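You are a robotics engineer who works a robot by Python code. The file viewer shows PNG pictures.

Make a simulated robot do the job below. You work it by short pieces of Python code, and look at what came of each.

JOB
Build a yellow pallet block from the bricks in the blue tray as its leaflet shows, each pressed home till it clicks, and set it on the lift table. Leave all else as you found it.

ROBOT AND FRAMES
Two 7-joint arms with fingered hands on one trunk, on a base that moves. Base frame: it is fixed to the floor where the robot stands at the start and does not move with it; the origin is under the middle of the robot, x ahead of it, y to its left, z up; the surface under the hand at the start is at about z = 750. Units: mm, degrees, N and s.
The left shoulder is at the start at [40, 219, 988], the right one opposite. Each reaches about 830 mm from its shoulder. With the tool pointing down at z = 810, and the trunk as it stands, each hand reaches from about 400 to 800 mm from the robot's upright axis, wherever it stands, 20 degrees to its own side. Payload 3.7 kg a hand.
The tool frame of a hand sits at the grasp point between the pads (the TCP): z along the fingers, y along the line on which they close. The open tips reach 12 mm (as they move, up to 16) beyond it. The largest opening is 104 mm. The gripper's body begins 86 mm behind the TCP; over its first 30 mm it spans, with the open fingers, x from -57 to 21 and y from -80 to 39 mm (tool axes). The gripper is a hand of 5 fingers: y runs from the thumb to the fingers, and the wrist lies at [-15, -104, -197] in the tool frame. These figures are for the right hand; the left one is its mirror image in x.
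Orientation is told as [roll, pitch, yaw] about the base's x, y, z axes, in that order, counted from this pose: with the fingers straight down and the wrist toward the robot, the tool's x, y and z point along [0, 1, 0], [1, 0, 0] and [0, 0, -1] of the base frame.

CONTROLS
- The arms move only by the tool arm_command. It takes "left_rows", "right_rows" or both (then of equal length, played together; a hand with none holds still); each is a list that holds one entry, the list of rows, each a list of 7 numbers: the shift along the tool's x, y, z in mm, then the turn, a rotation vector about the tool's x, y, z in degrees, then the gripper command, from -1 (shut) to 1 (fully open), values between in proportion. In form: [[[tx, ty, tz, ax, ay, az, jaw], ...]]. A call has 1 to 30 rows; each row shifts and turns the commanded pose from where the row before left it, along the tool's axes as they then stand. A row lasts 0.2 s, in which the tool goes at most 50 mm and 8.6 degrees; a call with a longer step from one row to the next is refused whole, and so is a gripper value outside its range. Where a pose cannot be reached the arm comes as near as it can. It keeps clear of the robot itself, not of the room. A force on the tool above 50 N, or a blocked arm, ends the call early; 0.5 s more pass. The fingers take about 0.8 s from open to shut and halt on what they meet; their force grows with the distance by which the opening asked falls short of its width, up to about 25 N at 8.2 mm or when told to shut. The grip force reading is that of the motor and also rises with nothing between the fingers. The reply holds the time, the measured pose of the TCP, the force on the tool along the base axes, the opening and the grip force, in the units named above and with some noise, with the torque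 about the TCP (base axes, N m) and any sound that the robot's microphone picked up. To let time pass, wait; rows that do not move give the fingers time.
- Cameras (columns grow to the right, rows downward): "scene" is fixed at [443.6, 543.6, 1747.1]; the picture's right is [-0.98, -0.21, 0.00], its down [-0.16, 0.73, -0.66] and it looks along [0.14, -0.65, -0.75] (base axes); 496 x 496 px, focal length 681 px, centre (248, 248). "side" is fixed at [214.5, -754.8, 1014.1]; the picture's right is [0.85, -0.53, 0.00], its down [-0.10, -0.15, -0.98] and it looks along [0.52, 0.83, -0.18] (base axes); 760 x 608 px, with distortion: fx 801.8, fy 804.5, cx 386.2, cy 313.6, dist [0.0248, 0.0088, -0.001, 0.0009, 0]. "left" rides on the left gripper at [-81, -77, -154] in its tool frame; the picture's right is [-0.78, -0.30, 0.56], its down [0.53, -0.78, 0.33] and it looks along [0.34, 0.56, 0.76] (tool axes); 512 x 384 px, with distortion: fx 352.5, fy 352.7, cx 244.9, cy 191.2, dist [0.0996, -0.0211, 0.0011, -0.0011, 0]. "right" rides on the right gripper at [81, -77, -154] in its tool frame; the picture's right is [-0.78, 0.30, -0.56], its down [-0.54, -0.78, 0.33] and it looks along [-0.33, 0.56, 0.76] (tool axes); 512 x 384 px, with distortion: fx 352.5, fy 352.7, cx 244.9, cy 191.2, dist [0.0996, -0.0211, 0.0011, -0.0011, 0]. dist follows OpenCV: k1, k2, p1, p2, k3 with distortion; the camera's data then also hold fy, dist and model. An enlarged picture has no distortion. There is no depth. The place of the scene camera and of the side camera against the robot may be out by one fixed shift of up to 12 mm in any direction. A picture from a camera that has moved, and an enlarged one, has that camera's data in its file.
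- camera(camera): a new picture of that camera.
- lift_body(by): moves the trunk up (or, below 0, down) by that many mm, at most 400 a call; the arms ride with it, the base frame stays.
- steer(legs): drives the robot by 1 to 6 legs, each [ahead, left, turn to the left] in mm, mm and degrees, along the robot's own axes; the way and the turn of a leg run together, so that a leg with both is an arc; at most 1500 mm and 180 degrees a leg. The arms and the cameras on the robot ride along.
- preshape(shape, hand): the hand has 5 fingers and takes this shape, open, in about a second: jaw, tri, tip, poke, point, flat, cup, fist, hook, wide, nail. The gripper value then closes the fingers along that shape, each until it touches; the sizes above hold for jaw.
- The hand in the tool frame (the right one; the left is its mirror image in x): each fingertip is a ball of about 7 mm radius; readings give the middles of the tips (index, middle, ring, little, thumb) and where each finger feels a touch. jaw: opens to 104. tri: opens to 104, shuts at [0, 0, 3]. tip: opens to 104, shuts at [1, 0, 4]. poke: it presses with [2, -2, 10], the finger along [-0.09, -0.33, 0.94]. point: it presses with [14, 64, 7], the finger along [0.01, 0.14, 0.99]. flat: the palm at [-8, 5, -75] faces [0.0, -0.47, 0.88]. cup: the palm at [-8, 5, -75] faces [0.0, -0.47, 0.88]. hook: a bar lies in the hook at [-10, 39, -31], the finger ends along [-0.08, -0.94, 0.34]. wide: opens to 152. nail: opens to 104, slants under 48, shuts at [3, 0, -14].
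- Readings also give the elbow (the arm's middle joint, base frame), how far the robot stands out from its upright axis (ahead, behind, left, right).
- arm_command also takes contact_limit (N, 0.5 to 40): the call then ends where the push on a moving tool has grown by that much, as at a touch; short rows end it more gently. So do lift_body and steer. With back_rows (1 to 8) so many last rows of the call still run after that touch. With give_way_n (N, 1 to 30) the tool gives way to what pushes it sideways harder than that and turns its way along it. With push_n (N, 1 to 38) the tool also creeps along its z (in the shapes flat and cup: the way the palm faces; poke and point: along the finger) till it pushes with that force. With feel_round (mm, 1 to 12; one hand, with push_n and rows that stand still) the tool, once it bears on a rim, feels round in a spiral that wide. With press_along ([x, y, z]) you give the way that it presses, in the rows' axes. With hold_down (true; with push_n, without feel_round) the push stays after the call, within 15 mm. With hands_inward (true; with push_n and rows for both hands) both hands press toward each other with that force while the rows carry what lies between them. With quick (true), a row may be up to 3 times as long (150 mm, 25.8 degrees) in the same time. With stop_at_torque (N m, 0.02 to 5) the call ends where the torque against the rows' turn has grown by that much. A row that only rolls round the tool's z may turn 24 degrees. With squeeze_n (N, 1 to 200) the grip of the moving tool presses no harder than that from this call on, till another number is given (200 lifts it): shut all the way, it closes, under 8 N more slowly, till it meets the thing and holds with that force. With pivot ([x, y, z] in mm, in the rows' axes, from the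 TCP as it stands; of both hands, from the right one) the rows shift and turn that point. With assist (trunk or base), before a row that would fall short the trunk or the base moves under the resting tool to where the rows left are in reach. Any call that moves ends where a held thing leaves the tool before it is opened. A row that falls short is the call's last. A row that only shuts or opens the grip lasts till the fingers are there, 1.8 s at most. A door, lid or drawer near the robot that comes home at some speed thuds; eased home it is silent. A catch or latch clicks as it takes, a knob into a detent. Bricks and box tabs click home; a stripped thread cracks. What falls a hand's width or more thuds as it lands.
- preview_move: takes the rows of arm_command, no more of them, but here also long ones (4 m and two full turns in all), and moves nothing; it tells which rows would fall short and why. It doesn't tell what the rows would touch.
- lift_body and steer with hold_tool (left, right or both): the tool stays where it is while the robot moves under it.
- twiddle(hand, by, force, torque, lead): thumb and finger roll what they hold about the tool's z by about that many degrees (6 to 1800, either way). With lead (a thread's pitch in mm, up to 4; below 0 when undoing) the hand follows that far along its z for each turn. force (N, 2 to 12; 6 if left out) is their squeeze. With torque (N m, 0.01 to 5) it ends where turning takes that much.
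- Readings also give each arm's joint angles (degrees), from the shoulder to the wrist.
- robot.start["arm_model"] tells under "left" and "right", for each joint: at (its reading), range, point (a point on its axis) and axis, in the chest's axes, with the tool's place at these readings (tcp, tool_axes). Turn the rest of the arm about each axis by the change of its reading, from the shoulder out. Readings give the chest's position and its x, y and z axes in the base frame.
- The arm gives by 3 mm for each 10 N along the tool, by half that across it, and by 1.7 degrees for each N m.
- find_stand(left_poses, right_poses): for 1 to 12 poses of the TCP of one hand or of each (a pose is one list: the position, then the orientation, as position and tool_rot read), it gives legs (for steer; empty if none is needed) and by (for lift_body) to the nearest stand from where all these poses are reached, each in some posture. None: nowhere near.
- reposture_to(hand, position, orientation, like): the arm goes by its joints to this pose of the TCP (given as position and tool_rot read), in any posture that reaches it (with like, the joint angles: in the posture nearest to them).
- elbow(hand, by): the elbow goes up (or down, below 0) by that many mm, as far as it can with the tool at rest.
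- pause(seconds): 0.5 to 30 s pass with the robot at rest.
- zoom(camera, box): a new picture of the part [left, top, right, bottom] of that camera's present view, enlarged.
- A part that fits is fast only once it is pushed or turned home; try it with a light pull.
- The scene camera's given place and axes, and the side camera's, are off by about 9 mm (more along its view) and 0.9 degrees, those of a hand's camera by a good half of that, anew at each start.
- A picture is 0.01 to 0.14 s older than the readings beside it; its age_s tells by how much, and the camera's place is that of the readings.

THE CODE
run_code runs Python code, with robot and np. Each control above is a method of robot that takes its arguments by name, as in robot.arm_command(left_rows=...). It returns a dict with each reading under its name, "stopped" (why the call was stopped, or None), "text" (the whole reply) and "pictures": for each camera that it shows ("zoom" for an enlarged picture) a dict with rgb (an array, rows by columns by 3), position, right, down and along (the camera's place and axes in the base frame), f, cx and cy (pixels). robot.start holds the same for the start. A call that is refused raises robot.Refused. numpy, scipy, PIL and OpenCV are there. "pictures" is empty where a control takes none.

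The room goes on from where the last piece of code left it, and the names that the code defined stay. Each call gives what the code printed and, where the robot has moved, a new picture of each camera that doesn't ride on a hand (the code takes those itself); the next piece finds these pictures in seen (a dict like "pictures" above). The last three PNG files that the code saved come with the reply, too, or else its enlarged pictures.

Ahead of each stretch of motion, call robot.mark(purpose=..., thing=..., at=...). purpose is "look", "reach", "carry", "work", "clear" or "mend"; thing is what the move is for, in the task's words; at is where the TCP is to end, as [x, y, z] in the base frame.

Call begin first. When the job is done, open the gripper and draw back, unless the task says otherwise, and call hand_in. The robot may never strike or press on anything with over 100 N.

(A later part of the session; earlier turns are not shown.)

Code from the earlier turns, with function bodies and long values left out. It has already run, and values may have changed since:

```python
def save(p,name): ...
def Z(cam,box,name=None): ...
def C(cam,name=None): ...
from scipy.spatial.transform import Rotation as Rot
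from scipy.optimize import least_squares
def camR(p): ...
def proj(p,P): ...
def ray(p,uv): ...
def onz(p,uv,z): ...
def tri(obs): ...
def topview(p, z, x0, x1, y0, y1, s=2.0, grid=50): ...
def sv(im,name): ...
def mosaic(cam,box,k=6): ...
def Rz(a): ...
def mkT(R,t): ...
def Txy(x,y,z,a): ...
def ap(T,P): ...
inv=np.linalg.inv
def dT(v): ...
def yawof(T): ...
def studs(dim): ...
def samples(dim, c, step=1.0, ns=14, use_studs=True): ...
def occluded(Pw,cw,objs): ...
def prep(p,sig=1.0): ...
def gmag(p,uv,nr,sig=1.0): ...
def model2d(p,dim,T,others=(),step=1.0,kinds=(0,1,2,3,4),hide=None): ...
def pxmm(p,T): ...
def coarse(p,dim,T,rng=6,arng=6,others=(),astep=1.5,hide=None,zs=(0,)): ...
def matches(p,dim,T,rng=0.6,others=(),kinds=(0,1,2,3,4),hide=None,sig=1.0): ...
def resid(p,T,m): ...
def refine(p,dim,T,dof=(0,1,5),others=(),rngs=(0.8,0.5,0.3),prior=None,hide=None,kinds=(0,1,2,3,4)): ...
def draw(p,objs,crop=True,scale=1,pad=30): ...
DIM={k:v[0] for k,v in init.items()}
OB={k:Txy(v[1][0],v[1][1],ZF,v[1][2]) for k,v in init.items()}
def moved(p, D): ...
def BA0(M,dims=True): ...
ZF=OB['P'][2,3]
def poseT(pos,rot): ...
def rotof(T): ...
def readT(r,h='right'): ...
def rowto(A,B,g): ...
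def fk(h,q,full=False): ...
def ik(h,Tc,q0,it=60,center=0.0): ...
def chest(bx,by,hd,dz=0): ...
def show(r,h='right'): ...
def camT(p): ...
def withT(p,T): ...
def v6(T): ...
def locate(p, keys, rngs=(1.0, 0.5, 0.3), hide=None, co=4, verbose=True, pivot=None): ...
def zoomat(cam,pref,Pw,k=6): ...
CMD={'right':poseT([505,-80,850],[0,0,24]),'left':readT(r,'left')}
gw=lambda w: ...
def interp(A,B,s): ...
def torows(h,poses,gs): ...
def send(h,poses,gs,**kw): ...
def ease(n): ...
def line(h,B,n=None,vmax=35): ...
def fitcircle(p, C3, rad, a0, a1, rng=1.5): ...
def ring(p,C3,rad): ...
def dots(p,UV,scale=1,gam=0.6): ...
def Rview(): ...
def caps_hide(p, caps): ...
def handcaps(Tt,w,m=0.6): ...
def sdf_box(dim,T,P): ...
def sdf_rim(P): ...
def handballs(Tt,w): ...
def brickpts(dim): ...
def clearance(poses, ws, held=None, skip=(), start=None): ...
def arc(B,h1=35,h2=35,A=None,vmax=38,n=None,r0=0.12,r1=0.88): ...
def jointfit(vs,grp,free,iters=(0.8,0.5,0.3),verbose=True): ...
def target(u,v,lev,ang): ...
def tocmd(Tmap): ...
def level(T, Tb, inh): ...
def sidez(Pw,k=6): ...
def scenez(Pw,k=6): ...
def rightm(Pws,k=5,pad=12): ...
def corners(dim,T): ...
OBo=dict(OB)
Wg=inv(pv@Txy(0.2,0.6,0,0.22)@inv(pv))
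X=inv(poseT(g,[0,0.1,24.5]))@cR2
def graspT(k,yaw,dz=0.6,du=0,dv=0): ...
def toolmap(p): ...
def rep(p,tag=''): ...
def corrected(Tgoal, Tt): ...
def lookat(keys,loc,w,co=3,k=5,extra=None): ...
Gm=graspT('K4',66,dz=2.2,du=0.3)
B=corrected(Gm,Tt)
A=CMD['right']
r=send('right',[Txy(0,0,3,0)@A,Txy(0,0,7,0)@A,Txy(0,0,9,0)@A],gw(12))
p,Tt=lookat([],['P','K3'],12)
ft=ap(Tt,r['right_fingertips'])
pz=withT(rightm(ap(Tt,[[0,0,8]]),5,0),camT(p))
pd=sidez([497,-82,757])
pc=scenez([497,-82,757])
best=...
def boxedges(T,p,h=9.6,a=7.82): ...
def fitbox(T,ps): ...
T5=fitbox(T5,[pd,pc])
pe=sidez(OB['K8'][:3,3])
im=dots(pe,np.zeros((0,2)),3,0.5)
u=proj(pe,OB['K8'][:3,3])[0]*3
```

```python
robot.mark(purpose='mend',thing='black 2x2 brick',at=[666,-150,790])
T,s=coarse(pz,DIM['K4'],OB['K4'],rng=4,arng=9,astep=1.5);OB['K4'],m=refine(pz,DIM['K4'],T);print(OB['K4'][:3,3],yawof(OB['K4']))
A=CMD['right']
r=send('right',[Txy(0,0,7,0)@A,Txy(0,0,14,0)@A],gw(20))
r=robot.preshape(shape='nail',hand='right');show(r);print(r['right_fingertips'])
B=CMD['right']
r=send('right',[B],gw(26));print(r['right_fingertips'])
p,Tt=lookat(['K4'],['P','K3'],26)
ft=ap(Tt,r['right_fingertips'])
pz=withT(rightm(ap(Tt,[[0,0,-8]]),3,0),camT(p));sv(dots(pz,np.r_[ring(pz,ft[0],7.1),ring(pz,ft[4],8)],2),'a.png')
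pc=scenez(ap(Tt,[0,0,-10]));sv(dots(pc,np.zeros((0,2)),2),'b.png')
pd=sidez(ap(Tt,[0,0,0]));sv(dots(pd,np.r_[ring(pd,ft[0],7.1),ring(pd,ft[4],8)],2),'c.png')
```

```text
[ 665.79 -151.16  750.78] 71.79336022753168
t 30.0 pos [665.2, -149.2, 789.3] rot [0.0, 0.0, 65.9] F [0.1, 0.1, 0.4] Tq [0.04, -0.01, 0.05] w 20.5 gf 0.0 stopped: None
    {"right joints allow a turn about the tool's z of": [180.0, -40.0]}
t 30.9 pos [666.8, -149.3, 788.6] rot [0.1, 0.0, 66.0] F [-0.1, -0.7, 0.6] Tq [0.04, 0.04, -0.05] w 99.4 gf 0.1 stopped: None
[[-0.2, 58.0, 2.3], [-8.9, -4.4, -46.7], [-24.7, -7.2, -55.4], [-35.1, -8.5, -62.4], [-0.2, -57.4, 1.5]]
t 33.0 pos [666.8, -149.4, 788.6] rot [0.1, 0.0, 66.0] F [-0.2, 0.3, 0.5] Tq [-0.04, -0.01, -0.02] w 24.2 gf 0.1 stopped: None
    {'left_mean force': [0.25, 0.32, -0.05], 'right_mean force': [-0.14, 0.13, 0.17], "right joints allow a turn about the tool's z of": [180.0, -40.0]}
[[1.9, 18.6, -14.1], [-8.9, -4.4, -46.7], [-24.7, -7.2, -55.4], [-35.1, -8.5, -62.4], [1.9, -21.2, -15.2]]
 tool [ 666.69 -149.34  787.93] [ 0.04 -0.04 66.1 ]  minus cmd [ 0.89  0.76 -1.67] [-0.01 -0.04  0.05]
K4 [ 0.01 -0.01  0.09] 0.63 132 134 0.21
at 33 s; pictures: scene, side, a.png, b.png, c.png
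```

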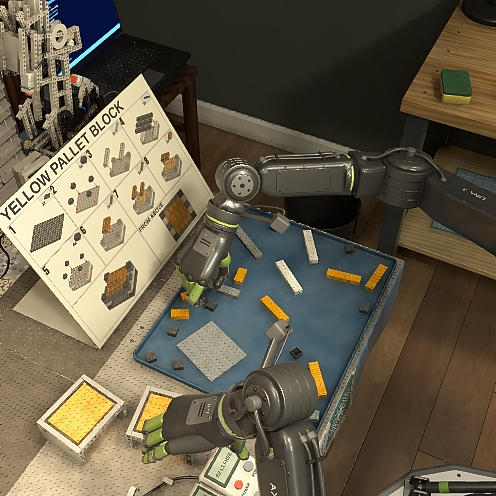

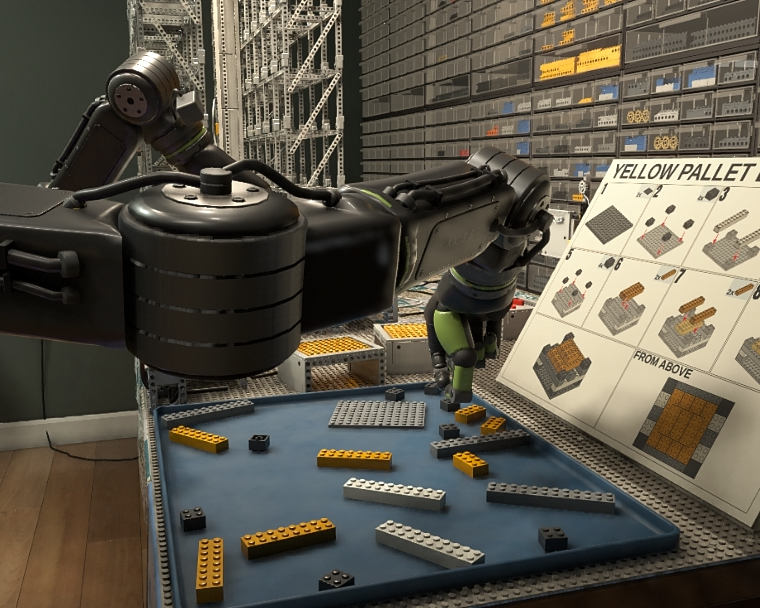

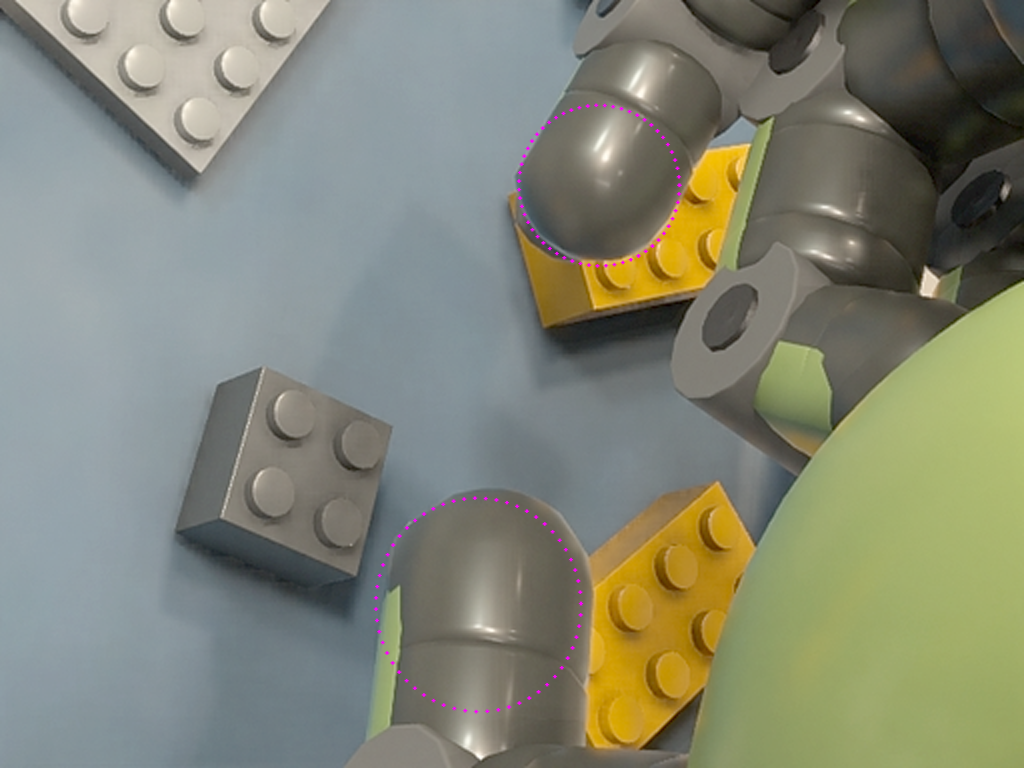

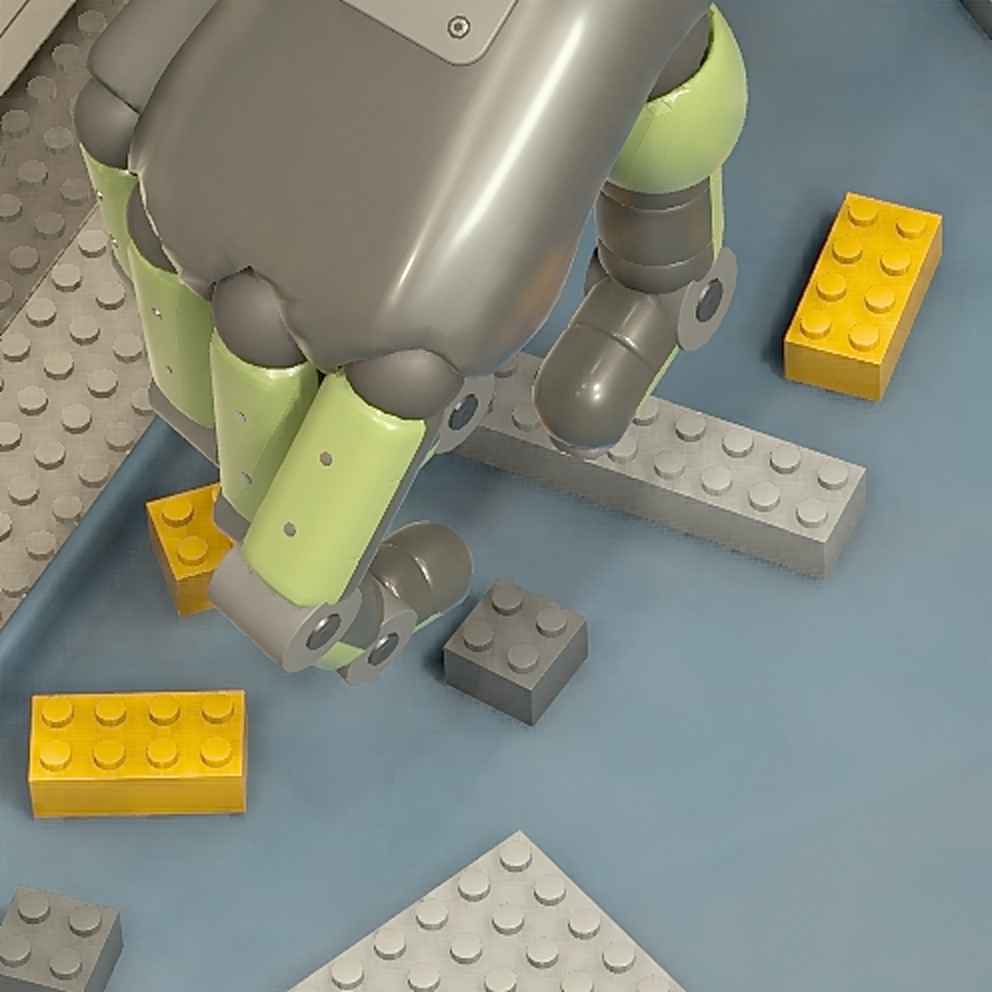

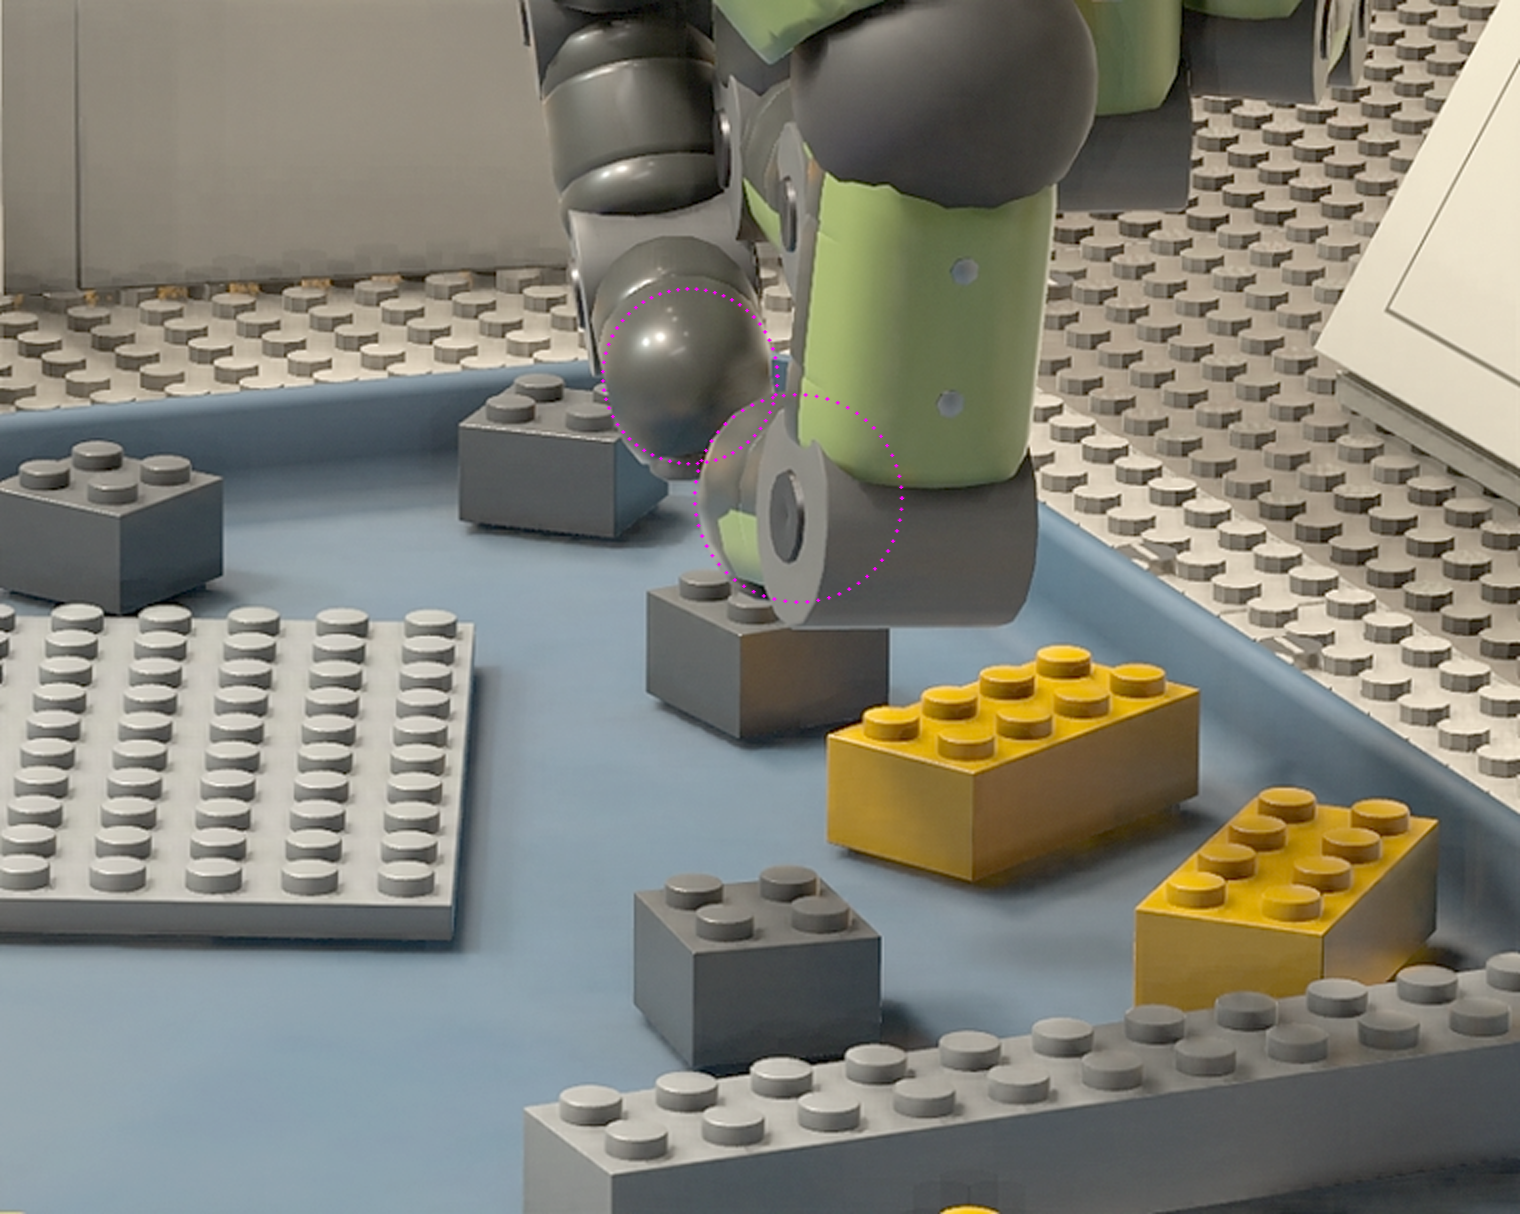

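```python
def tl(obs):
    Xw,e=tri(obs);return ap(inv(Tt),Xw).round(1),np.round(e,2)
print('thumb IP cap',tl([(pd,(787/2,517/2)),(pc,(710/2,297/2))]))
print('index DIP cap',tl([(pd,(579/2,290/2)),(pc,(384/2,649/2))]),tl([(pz,(607/2,5/2)),(pc,(384/2,649/2))]))
print('middle DIP cap',tl([(pz,(727/2,316/2)),(pc,(463/2,411/2))]))
for uv in[(322/2,630/2)]:
    d=inv(Tt)[:3,:3]@ray(pc,uv)[0];o=ap(inv(Tt),pc['position']);print('index PIP at x=12',o+d*(12-o[0])/d[0])
for nm,C0,o in(('i',ft[0],[(pz,7,20,110),(pd,7,120,200),(pc,7,-90,60)]),('t',ft[4],[(pz,8,200,330),(pc,8,100,200)])):
    for rg in(1.2,0.5):
        U=[fitcircle(p_,C0,rad,a0,a1,rg) for p_,rad,a0,a1 in o]
        def f(x): return np.concatenate([np.linalg.norm(np.cross(x[:3]-p_['position'],ray(p_,u)),axis=1)-x[3] for (p_,_,_,_),u in zip(o,U)])
        s=least_squares(f,np.r_[C0,o[0][1]],loss='soft_l1',f_scale=0.1);C0=s.x[:3]
    print(nm,ap(inv(Tt),C0),s.x[3])
pz2=withT(rightm(ap(Tt,[[0,0,-25]]),2,0),camT(p));sv(dots(pz2,np.zeros((0,2)),2),'a.png')
```

```text
thumb IP cap (array([  7.5, -42.6, -20.1]), array([0.08, 0.08]))
index DIP cap (array([  7.8,  35.6, -16.9]), array([0.25, 0.25])) (array([  7.3,  34.8, -15.3]), array([0., 0.]))
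middle DIP cap (array([ -2.6,   3.3, -31.5]), array([0.03, 0.03]))
index PIP at x=12 [ 12.    52.54 -42.46]
i [  1.84  19.38 -13.76] 7.1188531955808205
t [  1.61 -19.93 -15.44] 7.638092503269385
at 33 s; pictures: a.png
```

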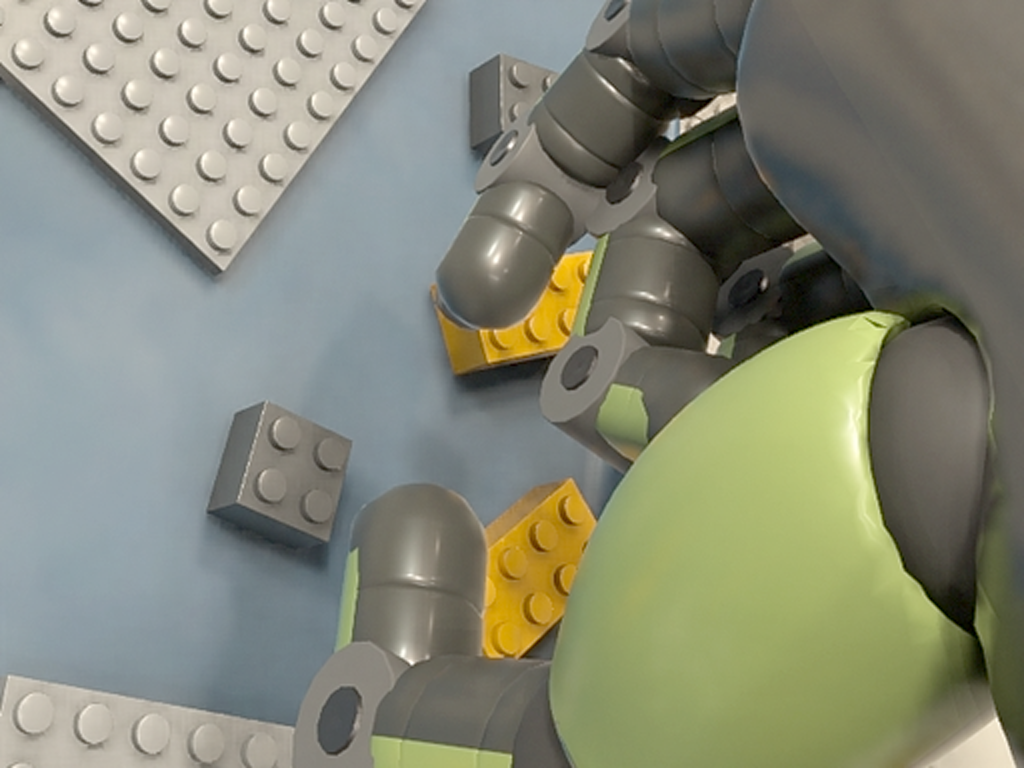

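```python
SHAPE='nail'
def handcaps(Tt,w,m=0.6):
    h=w/2;P=lambda *v:ap(Tt,np.array(v,float))
    s=0 if SHAPE!='nail' else float(np.clip((48-w)/18,0,1))
    L=lambda a,b:P(*(np.array(a,float)*(1-s)+np.array(b,float)*s))
    it,idp,ipp=L((0,h+7.1,3.9),(1.9,h+7.1,-13.8)),L((0,h+13,-12),(1,h+23,-16.3)),L((2,h*0.6+27,-38),(4,h*0.5+46,-42))
    tt,tip_,tmp=L((0,-h-8,3),(1.7,-h-7.8,-15.3)),L((0,-h-16,-17),(-1.5,-h-30.5,-20)),L((0,-h*0.6-30,-48),(0,-h*0.5-42,-52))
    return [(it,idp,7.1+m),(idp,ipp,8.5+m),(ipp,P(6,25,-78),10+m),(tt,tip_,8.2+m),(tip_,tmp,10+m),(tmp,P(2,-42,-85),17+m),
            (P(-10,-4,-47),P(-10,3,-32),9+m),(P(-10,3,-32),P(-10,30,-36),9+m),(P(-26,-6,-55),P(-26,0,-40),9+m),(P(-26,0,-40),P(-26,26,-40),9+m),(P(-40,-8,-60),P(-42,18,-46),10+m),(P(-8,-20,-100),P(-8,10,-85),25+m)]
def graspN(k,yaw,dz=0,du=0,dv=0):
    # nail pinch: dz = height of the tips' undersides over the brick's bottom
    T=OB[k];a=yawof(T);a+=90*np.round((yaw-a)/90)
    return poseT(T[:3,3]+[0,0,-6.7+dz],[0,0,a])@mkT(np.eye(3),[-1.8+du,dv,0])
for k in['K1','K2','K3','K4','K5','K6','K7','K8']:
    out=[]
    for q4 in range(-2,2):
        a=(yawof(OB[k])%90)+90*q4
        if -75<a<125:
            B=tocmd(graspN(k,a,2));out.append((round(a),clearance([B],24,skip=[k],start=B)[0]))
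    print(k,out)
Gm=graspN('K6',-25,15);B=tocmd(Gm);ps=arc(B,6,25);print(len(ps),clearance(ps,26))
print(robot.preview_move(right_rows=[torows('right',ps,[gw(26)]*len(ps))])['text'][:200])
```

```text
K1 [(-55, (-9.5, 'rim')), (35, (-10.0, 'rim'))]
K2 [(-4, (-8.9, 'rim')), (86, (-6.6, 'y1'))]
K3 [(-70, (-8.1, 'rim')), (20, (-4.1, 'rim')), (110, (-9.1, 'rim'))]
K4 [(-18, (-8.2, 'y2')), (72, (-6.0, 'G1'))]
K5 [(-38, (-4.9, 'Y4')), (52, (25.7, 'Y4'))]
K6 [(-25, (4.6, 'rim')), (65, (-9.0, 'rim'))]
K7 [(-69, (-6.8, 'rim')), (21, (-10.1, 'rim')), (111, (-7.3, 'rim'))]
K8 [(-8, (-7.4, 'rim')), (82, (-3.9, 'Y3'))]
19 [(33.9, 'K4'), (34.5, 'K4'), (34.6, 'K4'), (34.6, 'K4'), (35.2, 'K4'), (35.7, 'G1'), (35.2, 'G1'), (35.1, 'y3'), (34.9, 'y3'), (34.1, 'G2'), (31.8, 'G2'), (30.1, 'G2'), (27.6, 'G2'), (26.5, 'G2'), (26.4, 'G2'), (22.0, 'K6'), (17.5, 'K6'), (13.8, 'K6'), (9.2, 'K6')]
every row is in reach
right fingertips at the last pose, as now bent (base frame): [[609.0, -378.0, 775.0], [583.0, -378.0, 808.0], [574.0, -392.0, 816.0], [568.0, -401.0, 823.0], [572.0, -361.0, 776.
at 33 s; pictures: scene, side
```

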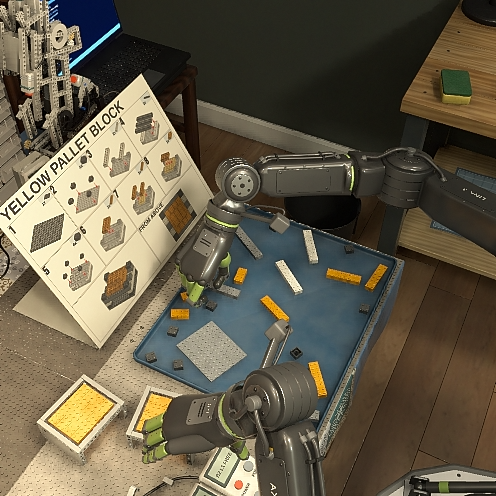

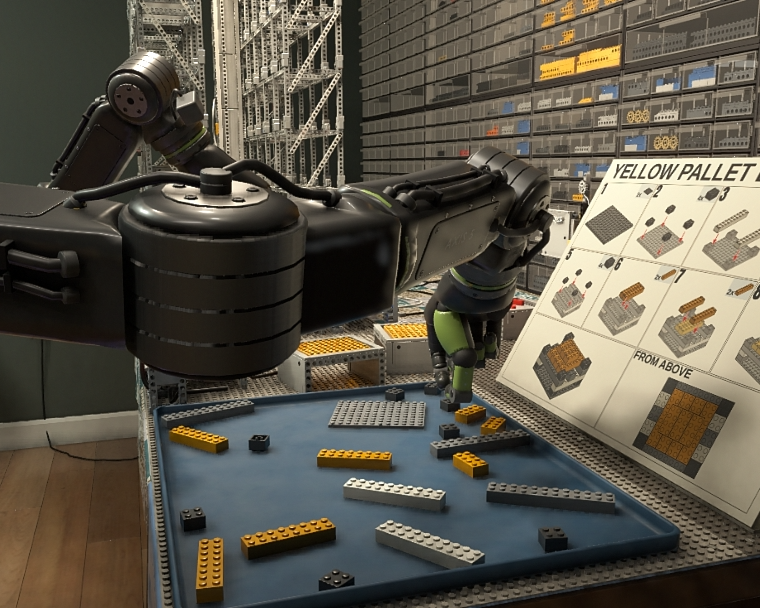

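```python
robot.mark(purpose='reach',thing='black 2x2 brick',at=[float(v) for v in tocmd(graspN('K6',-25,2))[:3,3]])
r=send('right',ps,gw(26));print(r['right_fingertips'],r['right_joint angles'])
save(Rview(),'a.png')
p,Tt=lookat(['K6'],['G2','y3'],26)
ft=ap(Tt,r['right_fingertips'])
pd=sidez(ap(Tt,[0,0,-8]));sv(dots(pd,np.r_[ring(pd,ft[0],7.1),ring(pd,ft[4],8),model2d(pd,DIM['K6'],OB['K6'])[1]],2),'b.png')
```

```text
t 37.3 pos [591.4, -372.8, 761.8] rot [-0.1, 0.0, -25.4] F [0.6, -0.1, 0.1] Tq [0.01, 0.06, 0.02] w 25.3 gf 0.1 stopped: None
    {"right joints allow a turn about the tool's z of": [140.0, -130.0]}
[[1.8, 19.7, -13.2], [-8.9, -4.4, -46.7], [-24.7, -7.2, -55.4], [-35.1, -8.5, -62.4], [1.9, -21.2, -15.2]] [77.1, 71.1, -80.8, 100.1, 53.3, -67.5, 61.3]
 tool [ 592.12 -371.79  764.98] [ -2.57   0.89 -25.44]  minus cmd [1.31 0.25 3.29] [-2.57  0.89 -0.15]
K6 [ 1.65 -1.84  1.01] 0.33 108 131 0.84
at 37 s; pictures: scene, side, a.png, b.png
```

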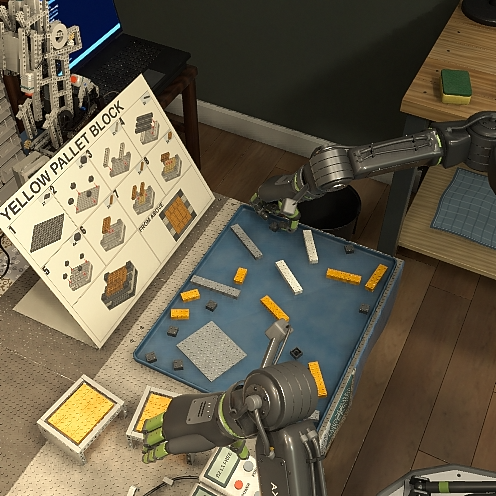

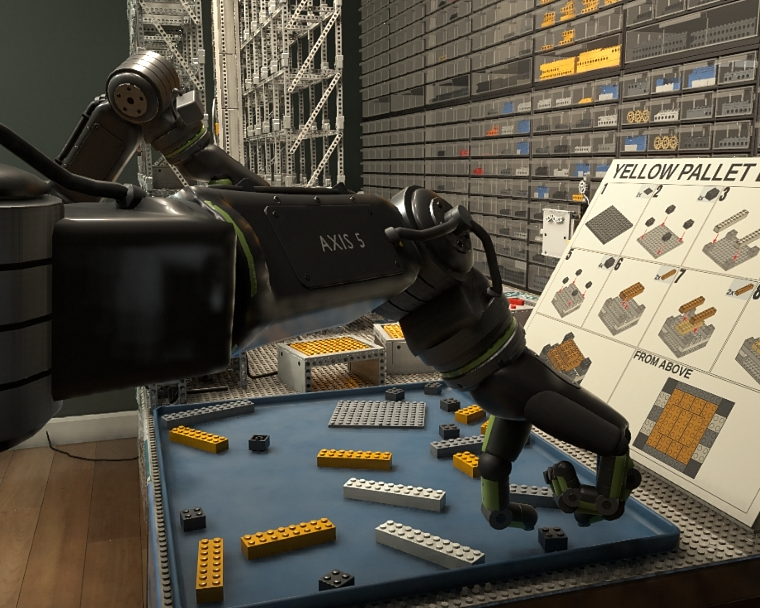

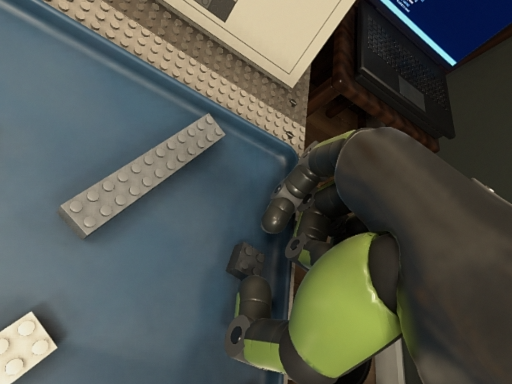

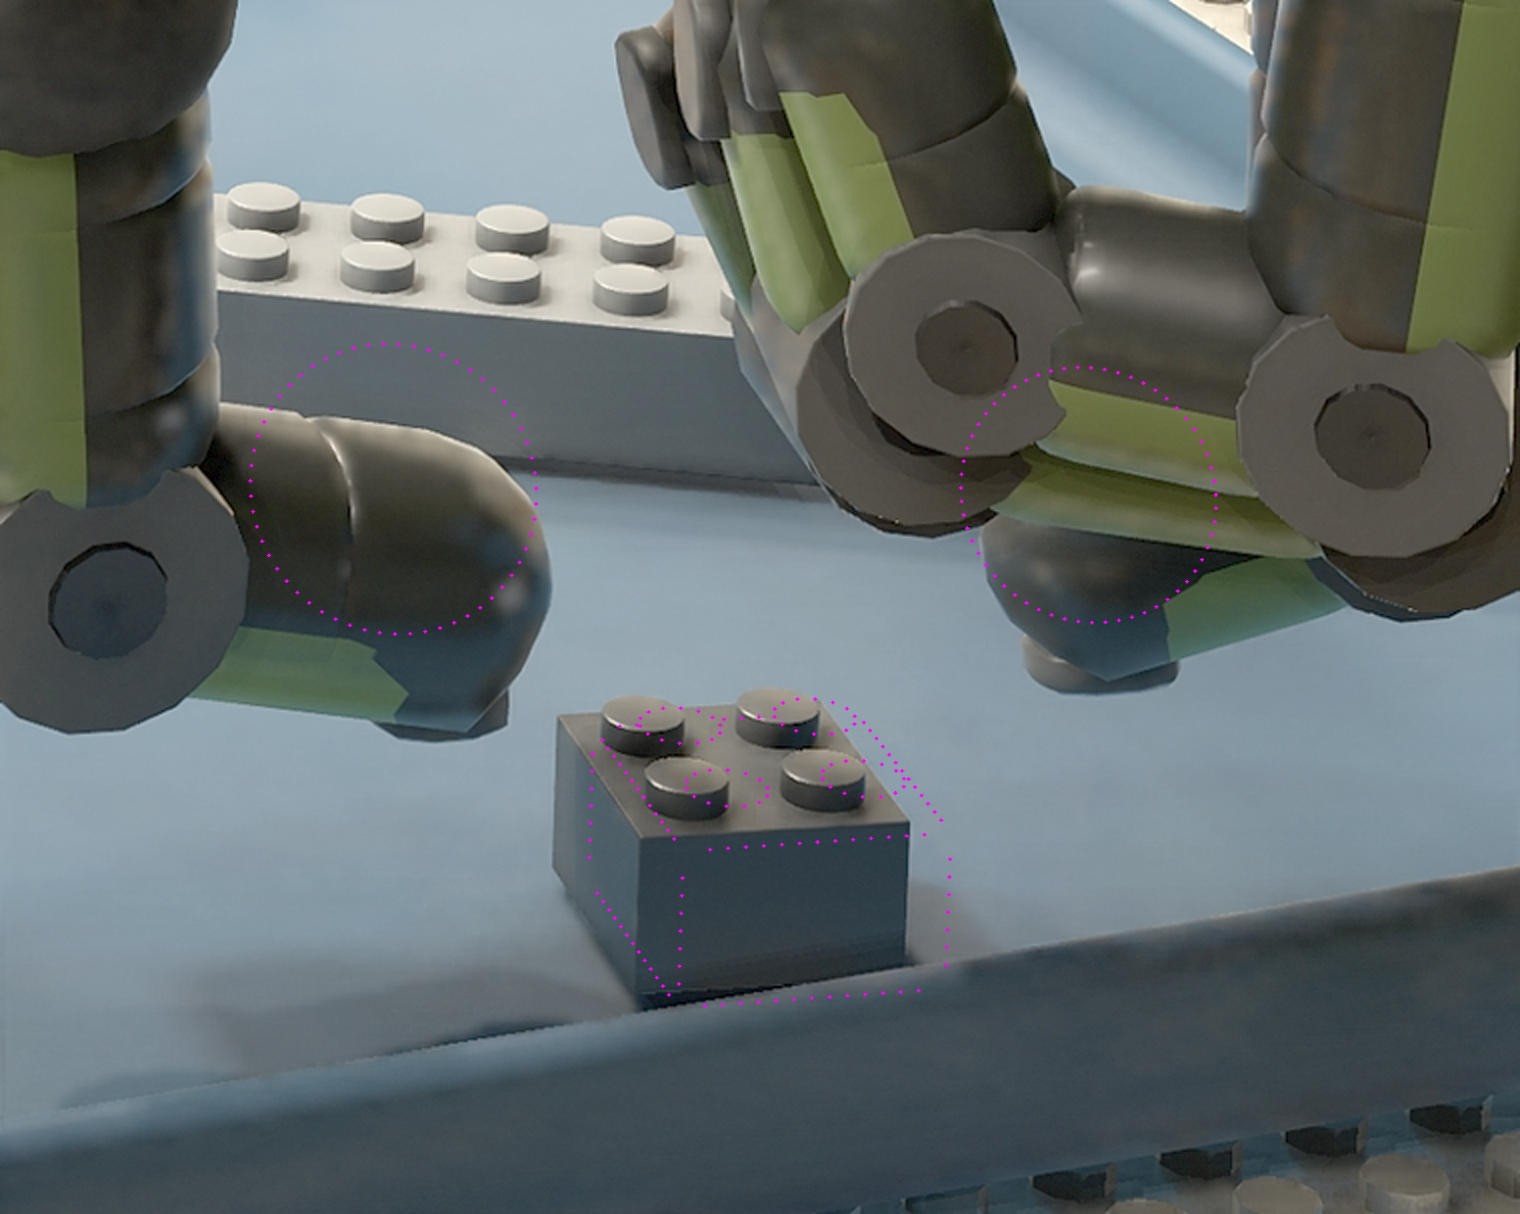

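```python
OB['K6']=Wg@OBo['K6']
def locate(p,keys,rngs=(1.0,0.5,0.3),hide=None,co=3,verbose=True,sr=0.15):
    def parts(p):
        out=[]
        for k in keys:
            oth=[(DIM[j],OB[j]) for j in OB if j!=k and np.linalg.norm(OB[j][:3,3]-OB[k][:3,3])<110]
            out.append((k,oth))
        return out
    PP=parts(p);T00=camT(p)
    if co:
        g=np.arange(-co,co+0.01,0.35);D=np.array([[x,y,0] for x in g for y in g]);sc=np.zeros(len(D))
        for k,oth in PP:
            P,uv,nr,K=model2d(p,DIM[k],OB[k],oth,step=1.5,kinds=(0,1,2,3),hide=hide)
            if len(P)<5:continue
            if len(P)>300: i=np.random.default_rng(0).permutation(len(P))[:300];P,uv,nr,K=P[i],uv[i],nr[i],K[i]
            Pw=ap(OB[k],P);Jx=proj(p,Pw+[1,0,0])-uv;Jy=proj(p,Pw+[0,1,0])-uv
            U=uv[None]+D[:,0,None,None]*Jx[None]+D[:,1,None,None]*Jy[None]
            sc+=(np.sqrt(gmag(p,U,np.broadcast_to(nr,U.shape),2.5))*np.where(K==3,0.5,1)).sum(1)
        p=withT(p,Txy(*(-D[sc.argmax()]),0)@camT(p))
    c=camT(p)@inv(X)
    for rg in rngs:
        Ms={k:matches(p,DIM[k],OB[k],rg,others=oth,hide=hide) for k,oth in PP}
        Ms={k:m for k,m in Ms.items() if m is not None and len(m['P'])>5}
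        Pw=np.concatenate([ap(OB[k],m['P']) for k,m in Ms.items()]);uv,nr,w=[np.concatenate([m[s] for m in Ms.values()]) for s in('uv','nr','w')]
        c=T00@inv(X);v0=v6(inv(c)@camT(p)@inv(X));wt=min(1,np.sqrt(300/len(w)))
        def f(v):
            r_=((proj(withT(p,c@dT(v)@X),Pw)-uv)*nr).sum(1)*w
            return np.r_[np.sign(r_)*np.sqrt(np.log1p((r_/0.8)**2))*0.8*wt,v/np.array([1.5,1.5,1,sr,sr,sr*1.5])]
        v=least_squares(f,v0).x;p=withT(p,c@dT(v)@X)
    if verbose: print({k:(len(m['P']),m['n'],float(np.median(np.abs(resid(p,OB[k],m))).round(2))) for k,m in Ms.items()})
    return p
def lookat(keys,loc,w,co=3,k=5,extra=None):
    P=np.concatenate([corners(DIM[j],OB[j]) for j in keys+loc]+([extra] if extra is not None else []))
    pr=rightm(P,k);prep(pr);hd=caps_hide(pr,handcaps(toolmap(pr),w))
    p=locate(pr,loc,co=co,hide=hd);Tt=rep(p);hd=caps_hide(p,handcaps(Tt,w))
    for j in keys:
        T,s=coarse(p,DIM[j],OB[j],rng=4,arng=9 if DIM[j][0]<5 else 3,astep=1.5,hide=hd);T,m=refine(p,DIM[j],T,hide=hd)
        print(j,v6(inv(OB[j])@T)[[0,1,5]],round(s,2),len(m['P']),m['n'],np.median(np.abs(m['res'])).round(2));OB[j]=T
    return p,Tt
p,Tt=lookat(['K6'],['G2','W2','K6'],26)
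ft=ap(Tt,r['right_fingertips'])
sv(dots(pd,np.r_[ring(pd,ft[0],7.1),ring(pd,ft[4],8),model2d(pd,DIM['K6'],OB['K6'])[1]],2),'b.png')
```

```text
{'G2': (664, 671, 0.38), 'K6': (135, 140, 0.47)}
 tool [ 592.22 -371.85  761.43] [ -0.08  -0.18 -25.44]  minus cmd [ 1.41  0.19 -0.27] [-0.08 -0.18 -0.15]
K6 [ 0.01 -0.02 -0.17] 0.41 129 131 0.43
at 37 s; pictures: b.png
```

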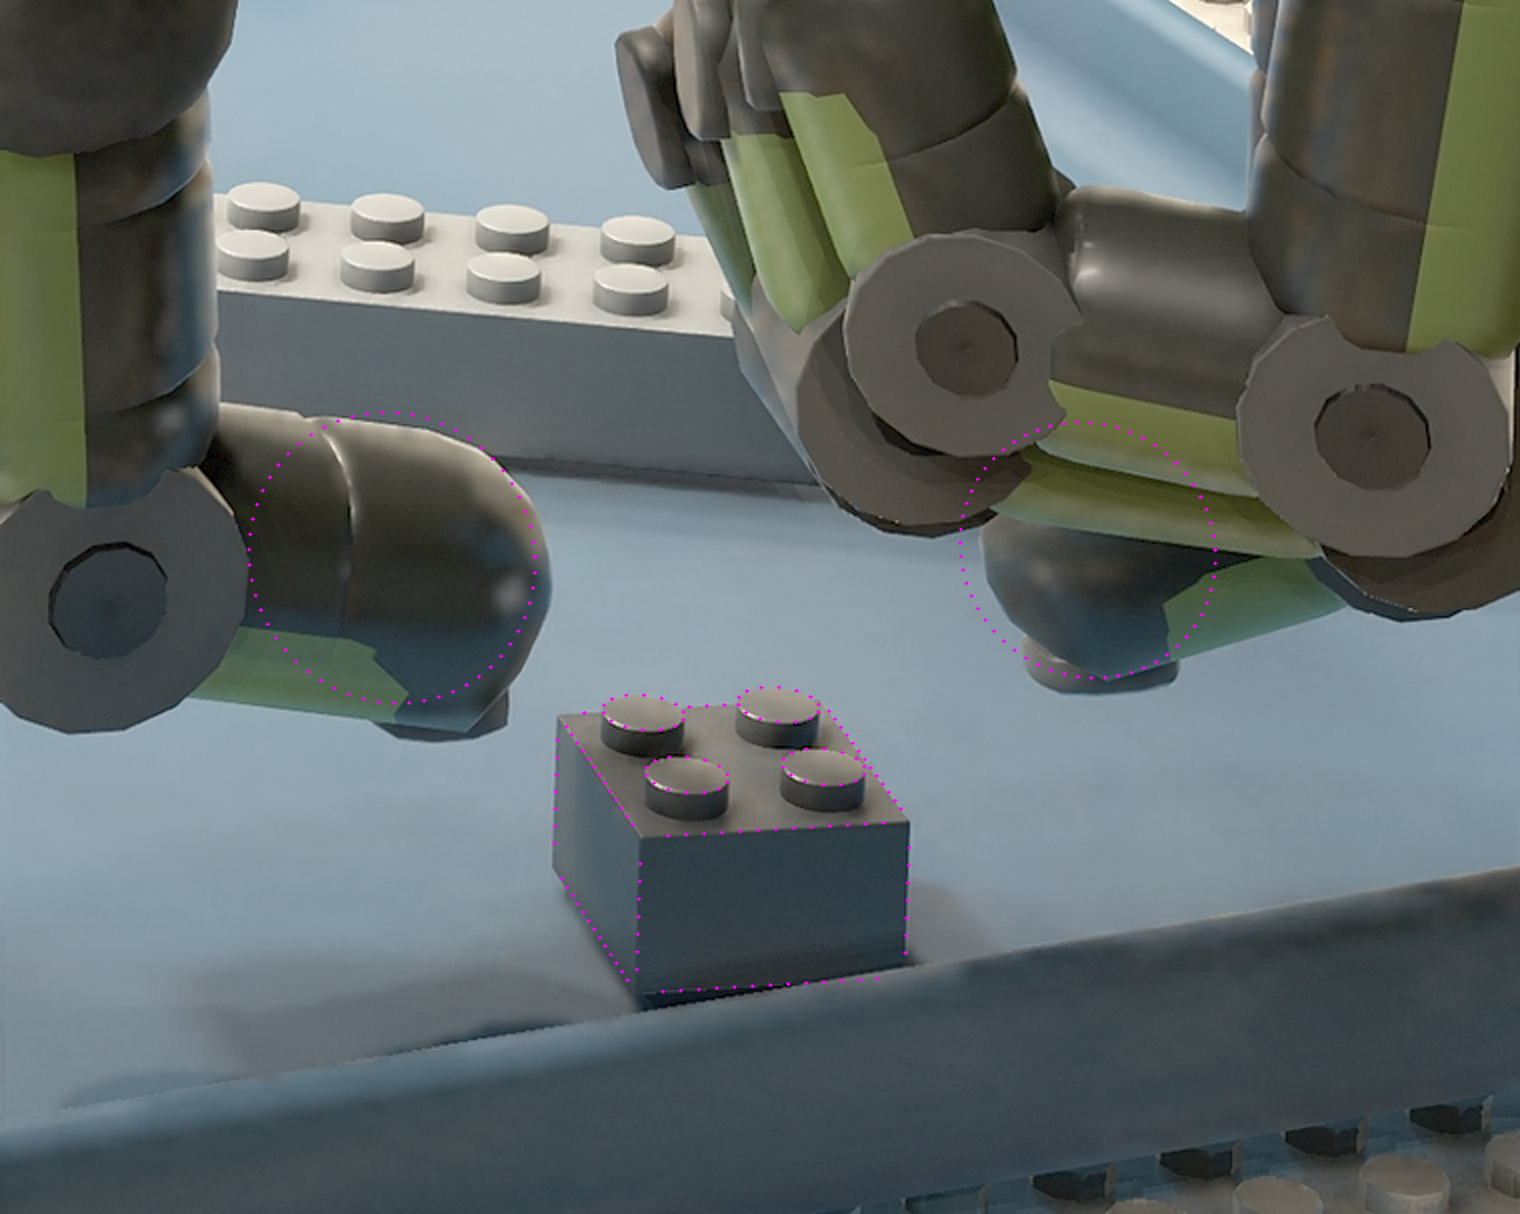

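```python
Gm=graspN('K6',-25,1.0);B=corrected(Gm,Tt)
ps=line('right',B,3)
r=send('right',ps+[B,B],gw(26));print(r['right_fingertips'],r.get('right_touch'))
r=send('right',[B],-1,squeeze_n=2);print(r['right_fingertips'],r.get('right_touch'))
r=robot.pause(seconds=0.5);show(r);print(r['right_fingertips'])
p,Tt=lookat(['K6'],['G2','W2'],12)
ft=ap(Tt,r['right_fingertips']);print(ap(inv(OB['K6']),ft[[0,4]]),ap(inv(Tt),OB['K6'][:3,3]))
pd=sidez(ap(Tt,[0,0,-14]));sv(dots(pd,np.zeros((0,2)),2),'b.png')
pz=withT(rightm(ap(Tt,[[0,0,-12]]),5,0),camT(p));sv(dots(pz,np.zeros((0,2)),2),'a.png')
```

```text
t 38.5 pos [588.5, -371.8, 747.3] rot [0.3, 0.2, -25.3] F [0.1, -1.1, 1.1] Tq [0.0, 0.04, 0.01] w 25.4 gf 0.1 stopped: None
    {'left_mean force': [0.18, -0.28, -0.31], 'right_mean force': [-0.99, -1.06, 0.9], "right joints allow a turn about the tool's z of": [140.0, -130.0]}
[[1.8, 19.7, -13.2], [-8.9, -4.4, -46.7], [-24.7, -7.2, -55.4], [-35.1, -8.5, -62.4], [1.9, -21.2, -15.2]] None
t 40.0 pos [588.2, -371.3, 747.5] rot [0.3, 0.3, -25.3] F [-0.2, -0.5, 0.9] Tq [0.05, 0.01, 0.02] w 7.9 gf 1.9 stopped: None
    {'left_mean force': [0.03, -0.18, 0.04], 'right_mean force': [-0.09, -1.44, 1.89], 'right_touch': [[0.3, 2.9, -8.1], None, None, None, [-0.2, -13.4, -9.1]], "right joints allow a turn about the tool's z of": [140.0, -130.0]}
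[[4.1, 7.1, -13.0], [-9.2, -4.4, -48.4], [-25.1, -6.7, -55.7], [-37.3, -7.7, -63.1], [2.9, -17.5, -13.2]] [[0.3, 2.9, -8.1], None, None, None, [-0.2, -13.4, -9.1]]
t 40.5 pos [589.0, -369.8, 748.1] rot [0.4, 0.3, -25.3] F [-1.0, 0.6, 3.8] Tq [0.01, 0.03, 0.04] w 6.4 gf 2.2 stopped: None
    {'left_mean force': [-0.08, 0.19, 0.03], 'right_mean force': [-1.51, 0.24, 2.36]}
[[3.6, 7.8, -13.9], [-7.3, -3.8, -50.7], [-25.0, -5.6, -58.8], [-36.2, -7.1, -64.0], [3.2, -14.9, -15.0]]
{'G2': (660, 670, 0.33)}
 tool [ 589.89 -370.3   747.81] [  0.01   0.31 -25.26]  minus cmd [ 0.5   1.94 -0.16] [-0.07  0.13  0.06]
K6 [-4.37  2.58  4.89] 0.29 86 104 0.6
[[ 10.65  -0.48   8.27]
 [-12.     0.98   9.49]] [ 3.21 -2.81 -5.57]
at 40 s; pictures: scene, side, b.png, a.png
```

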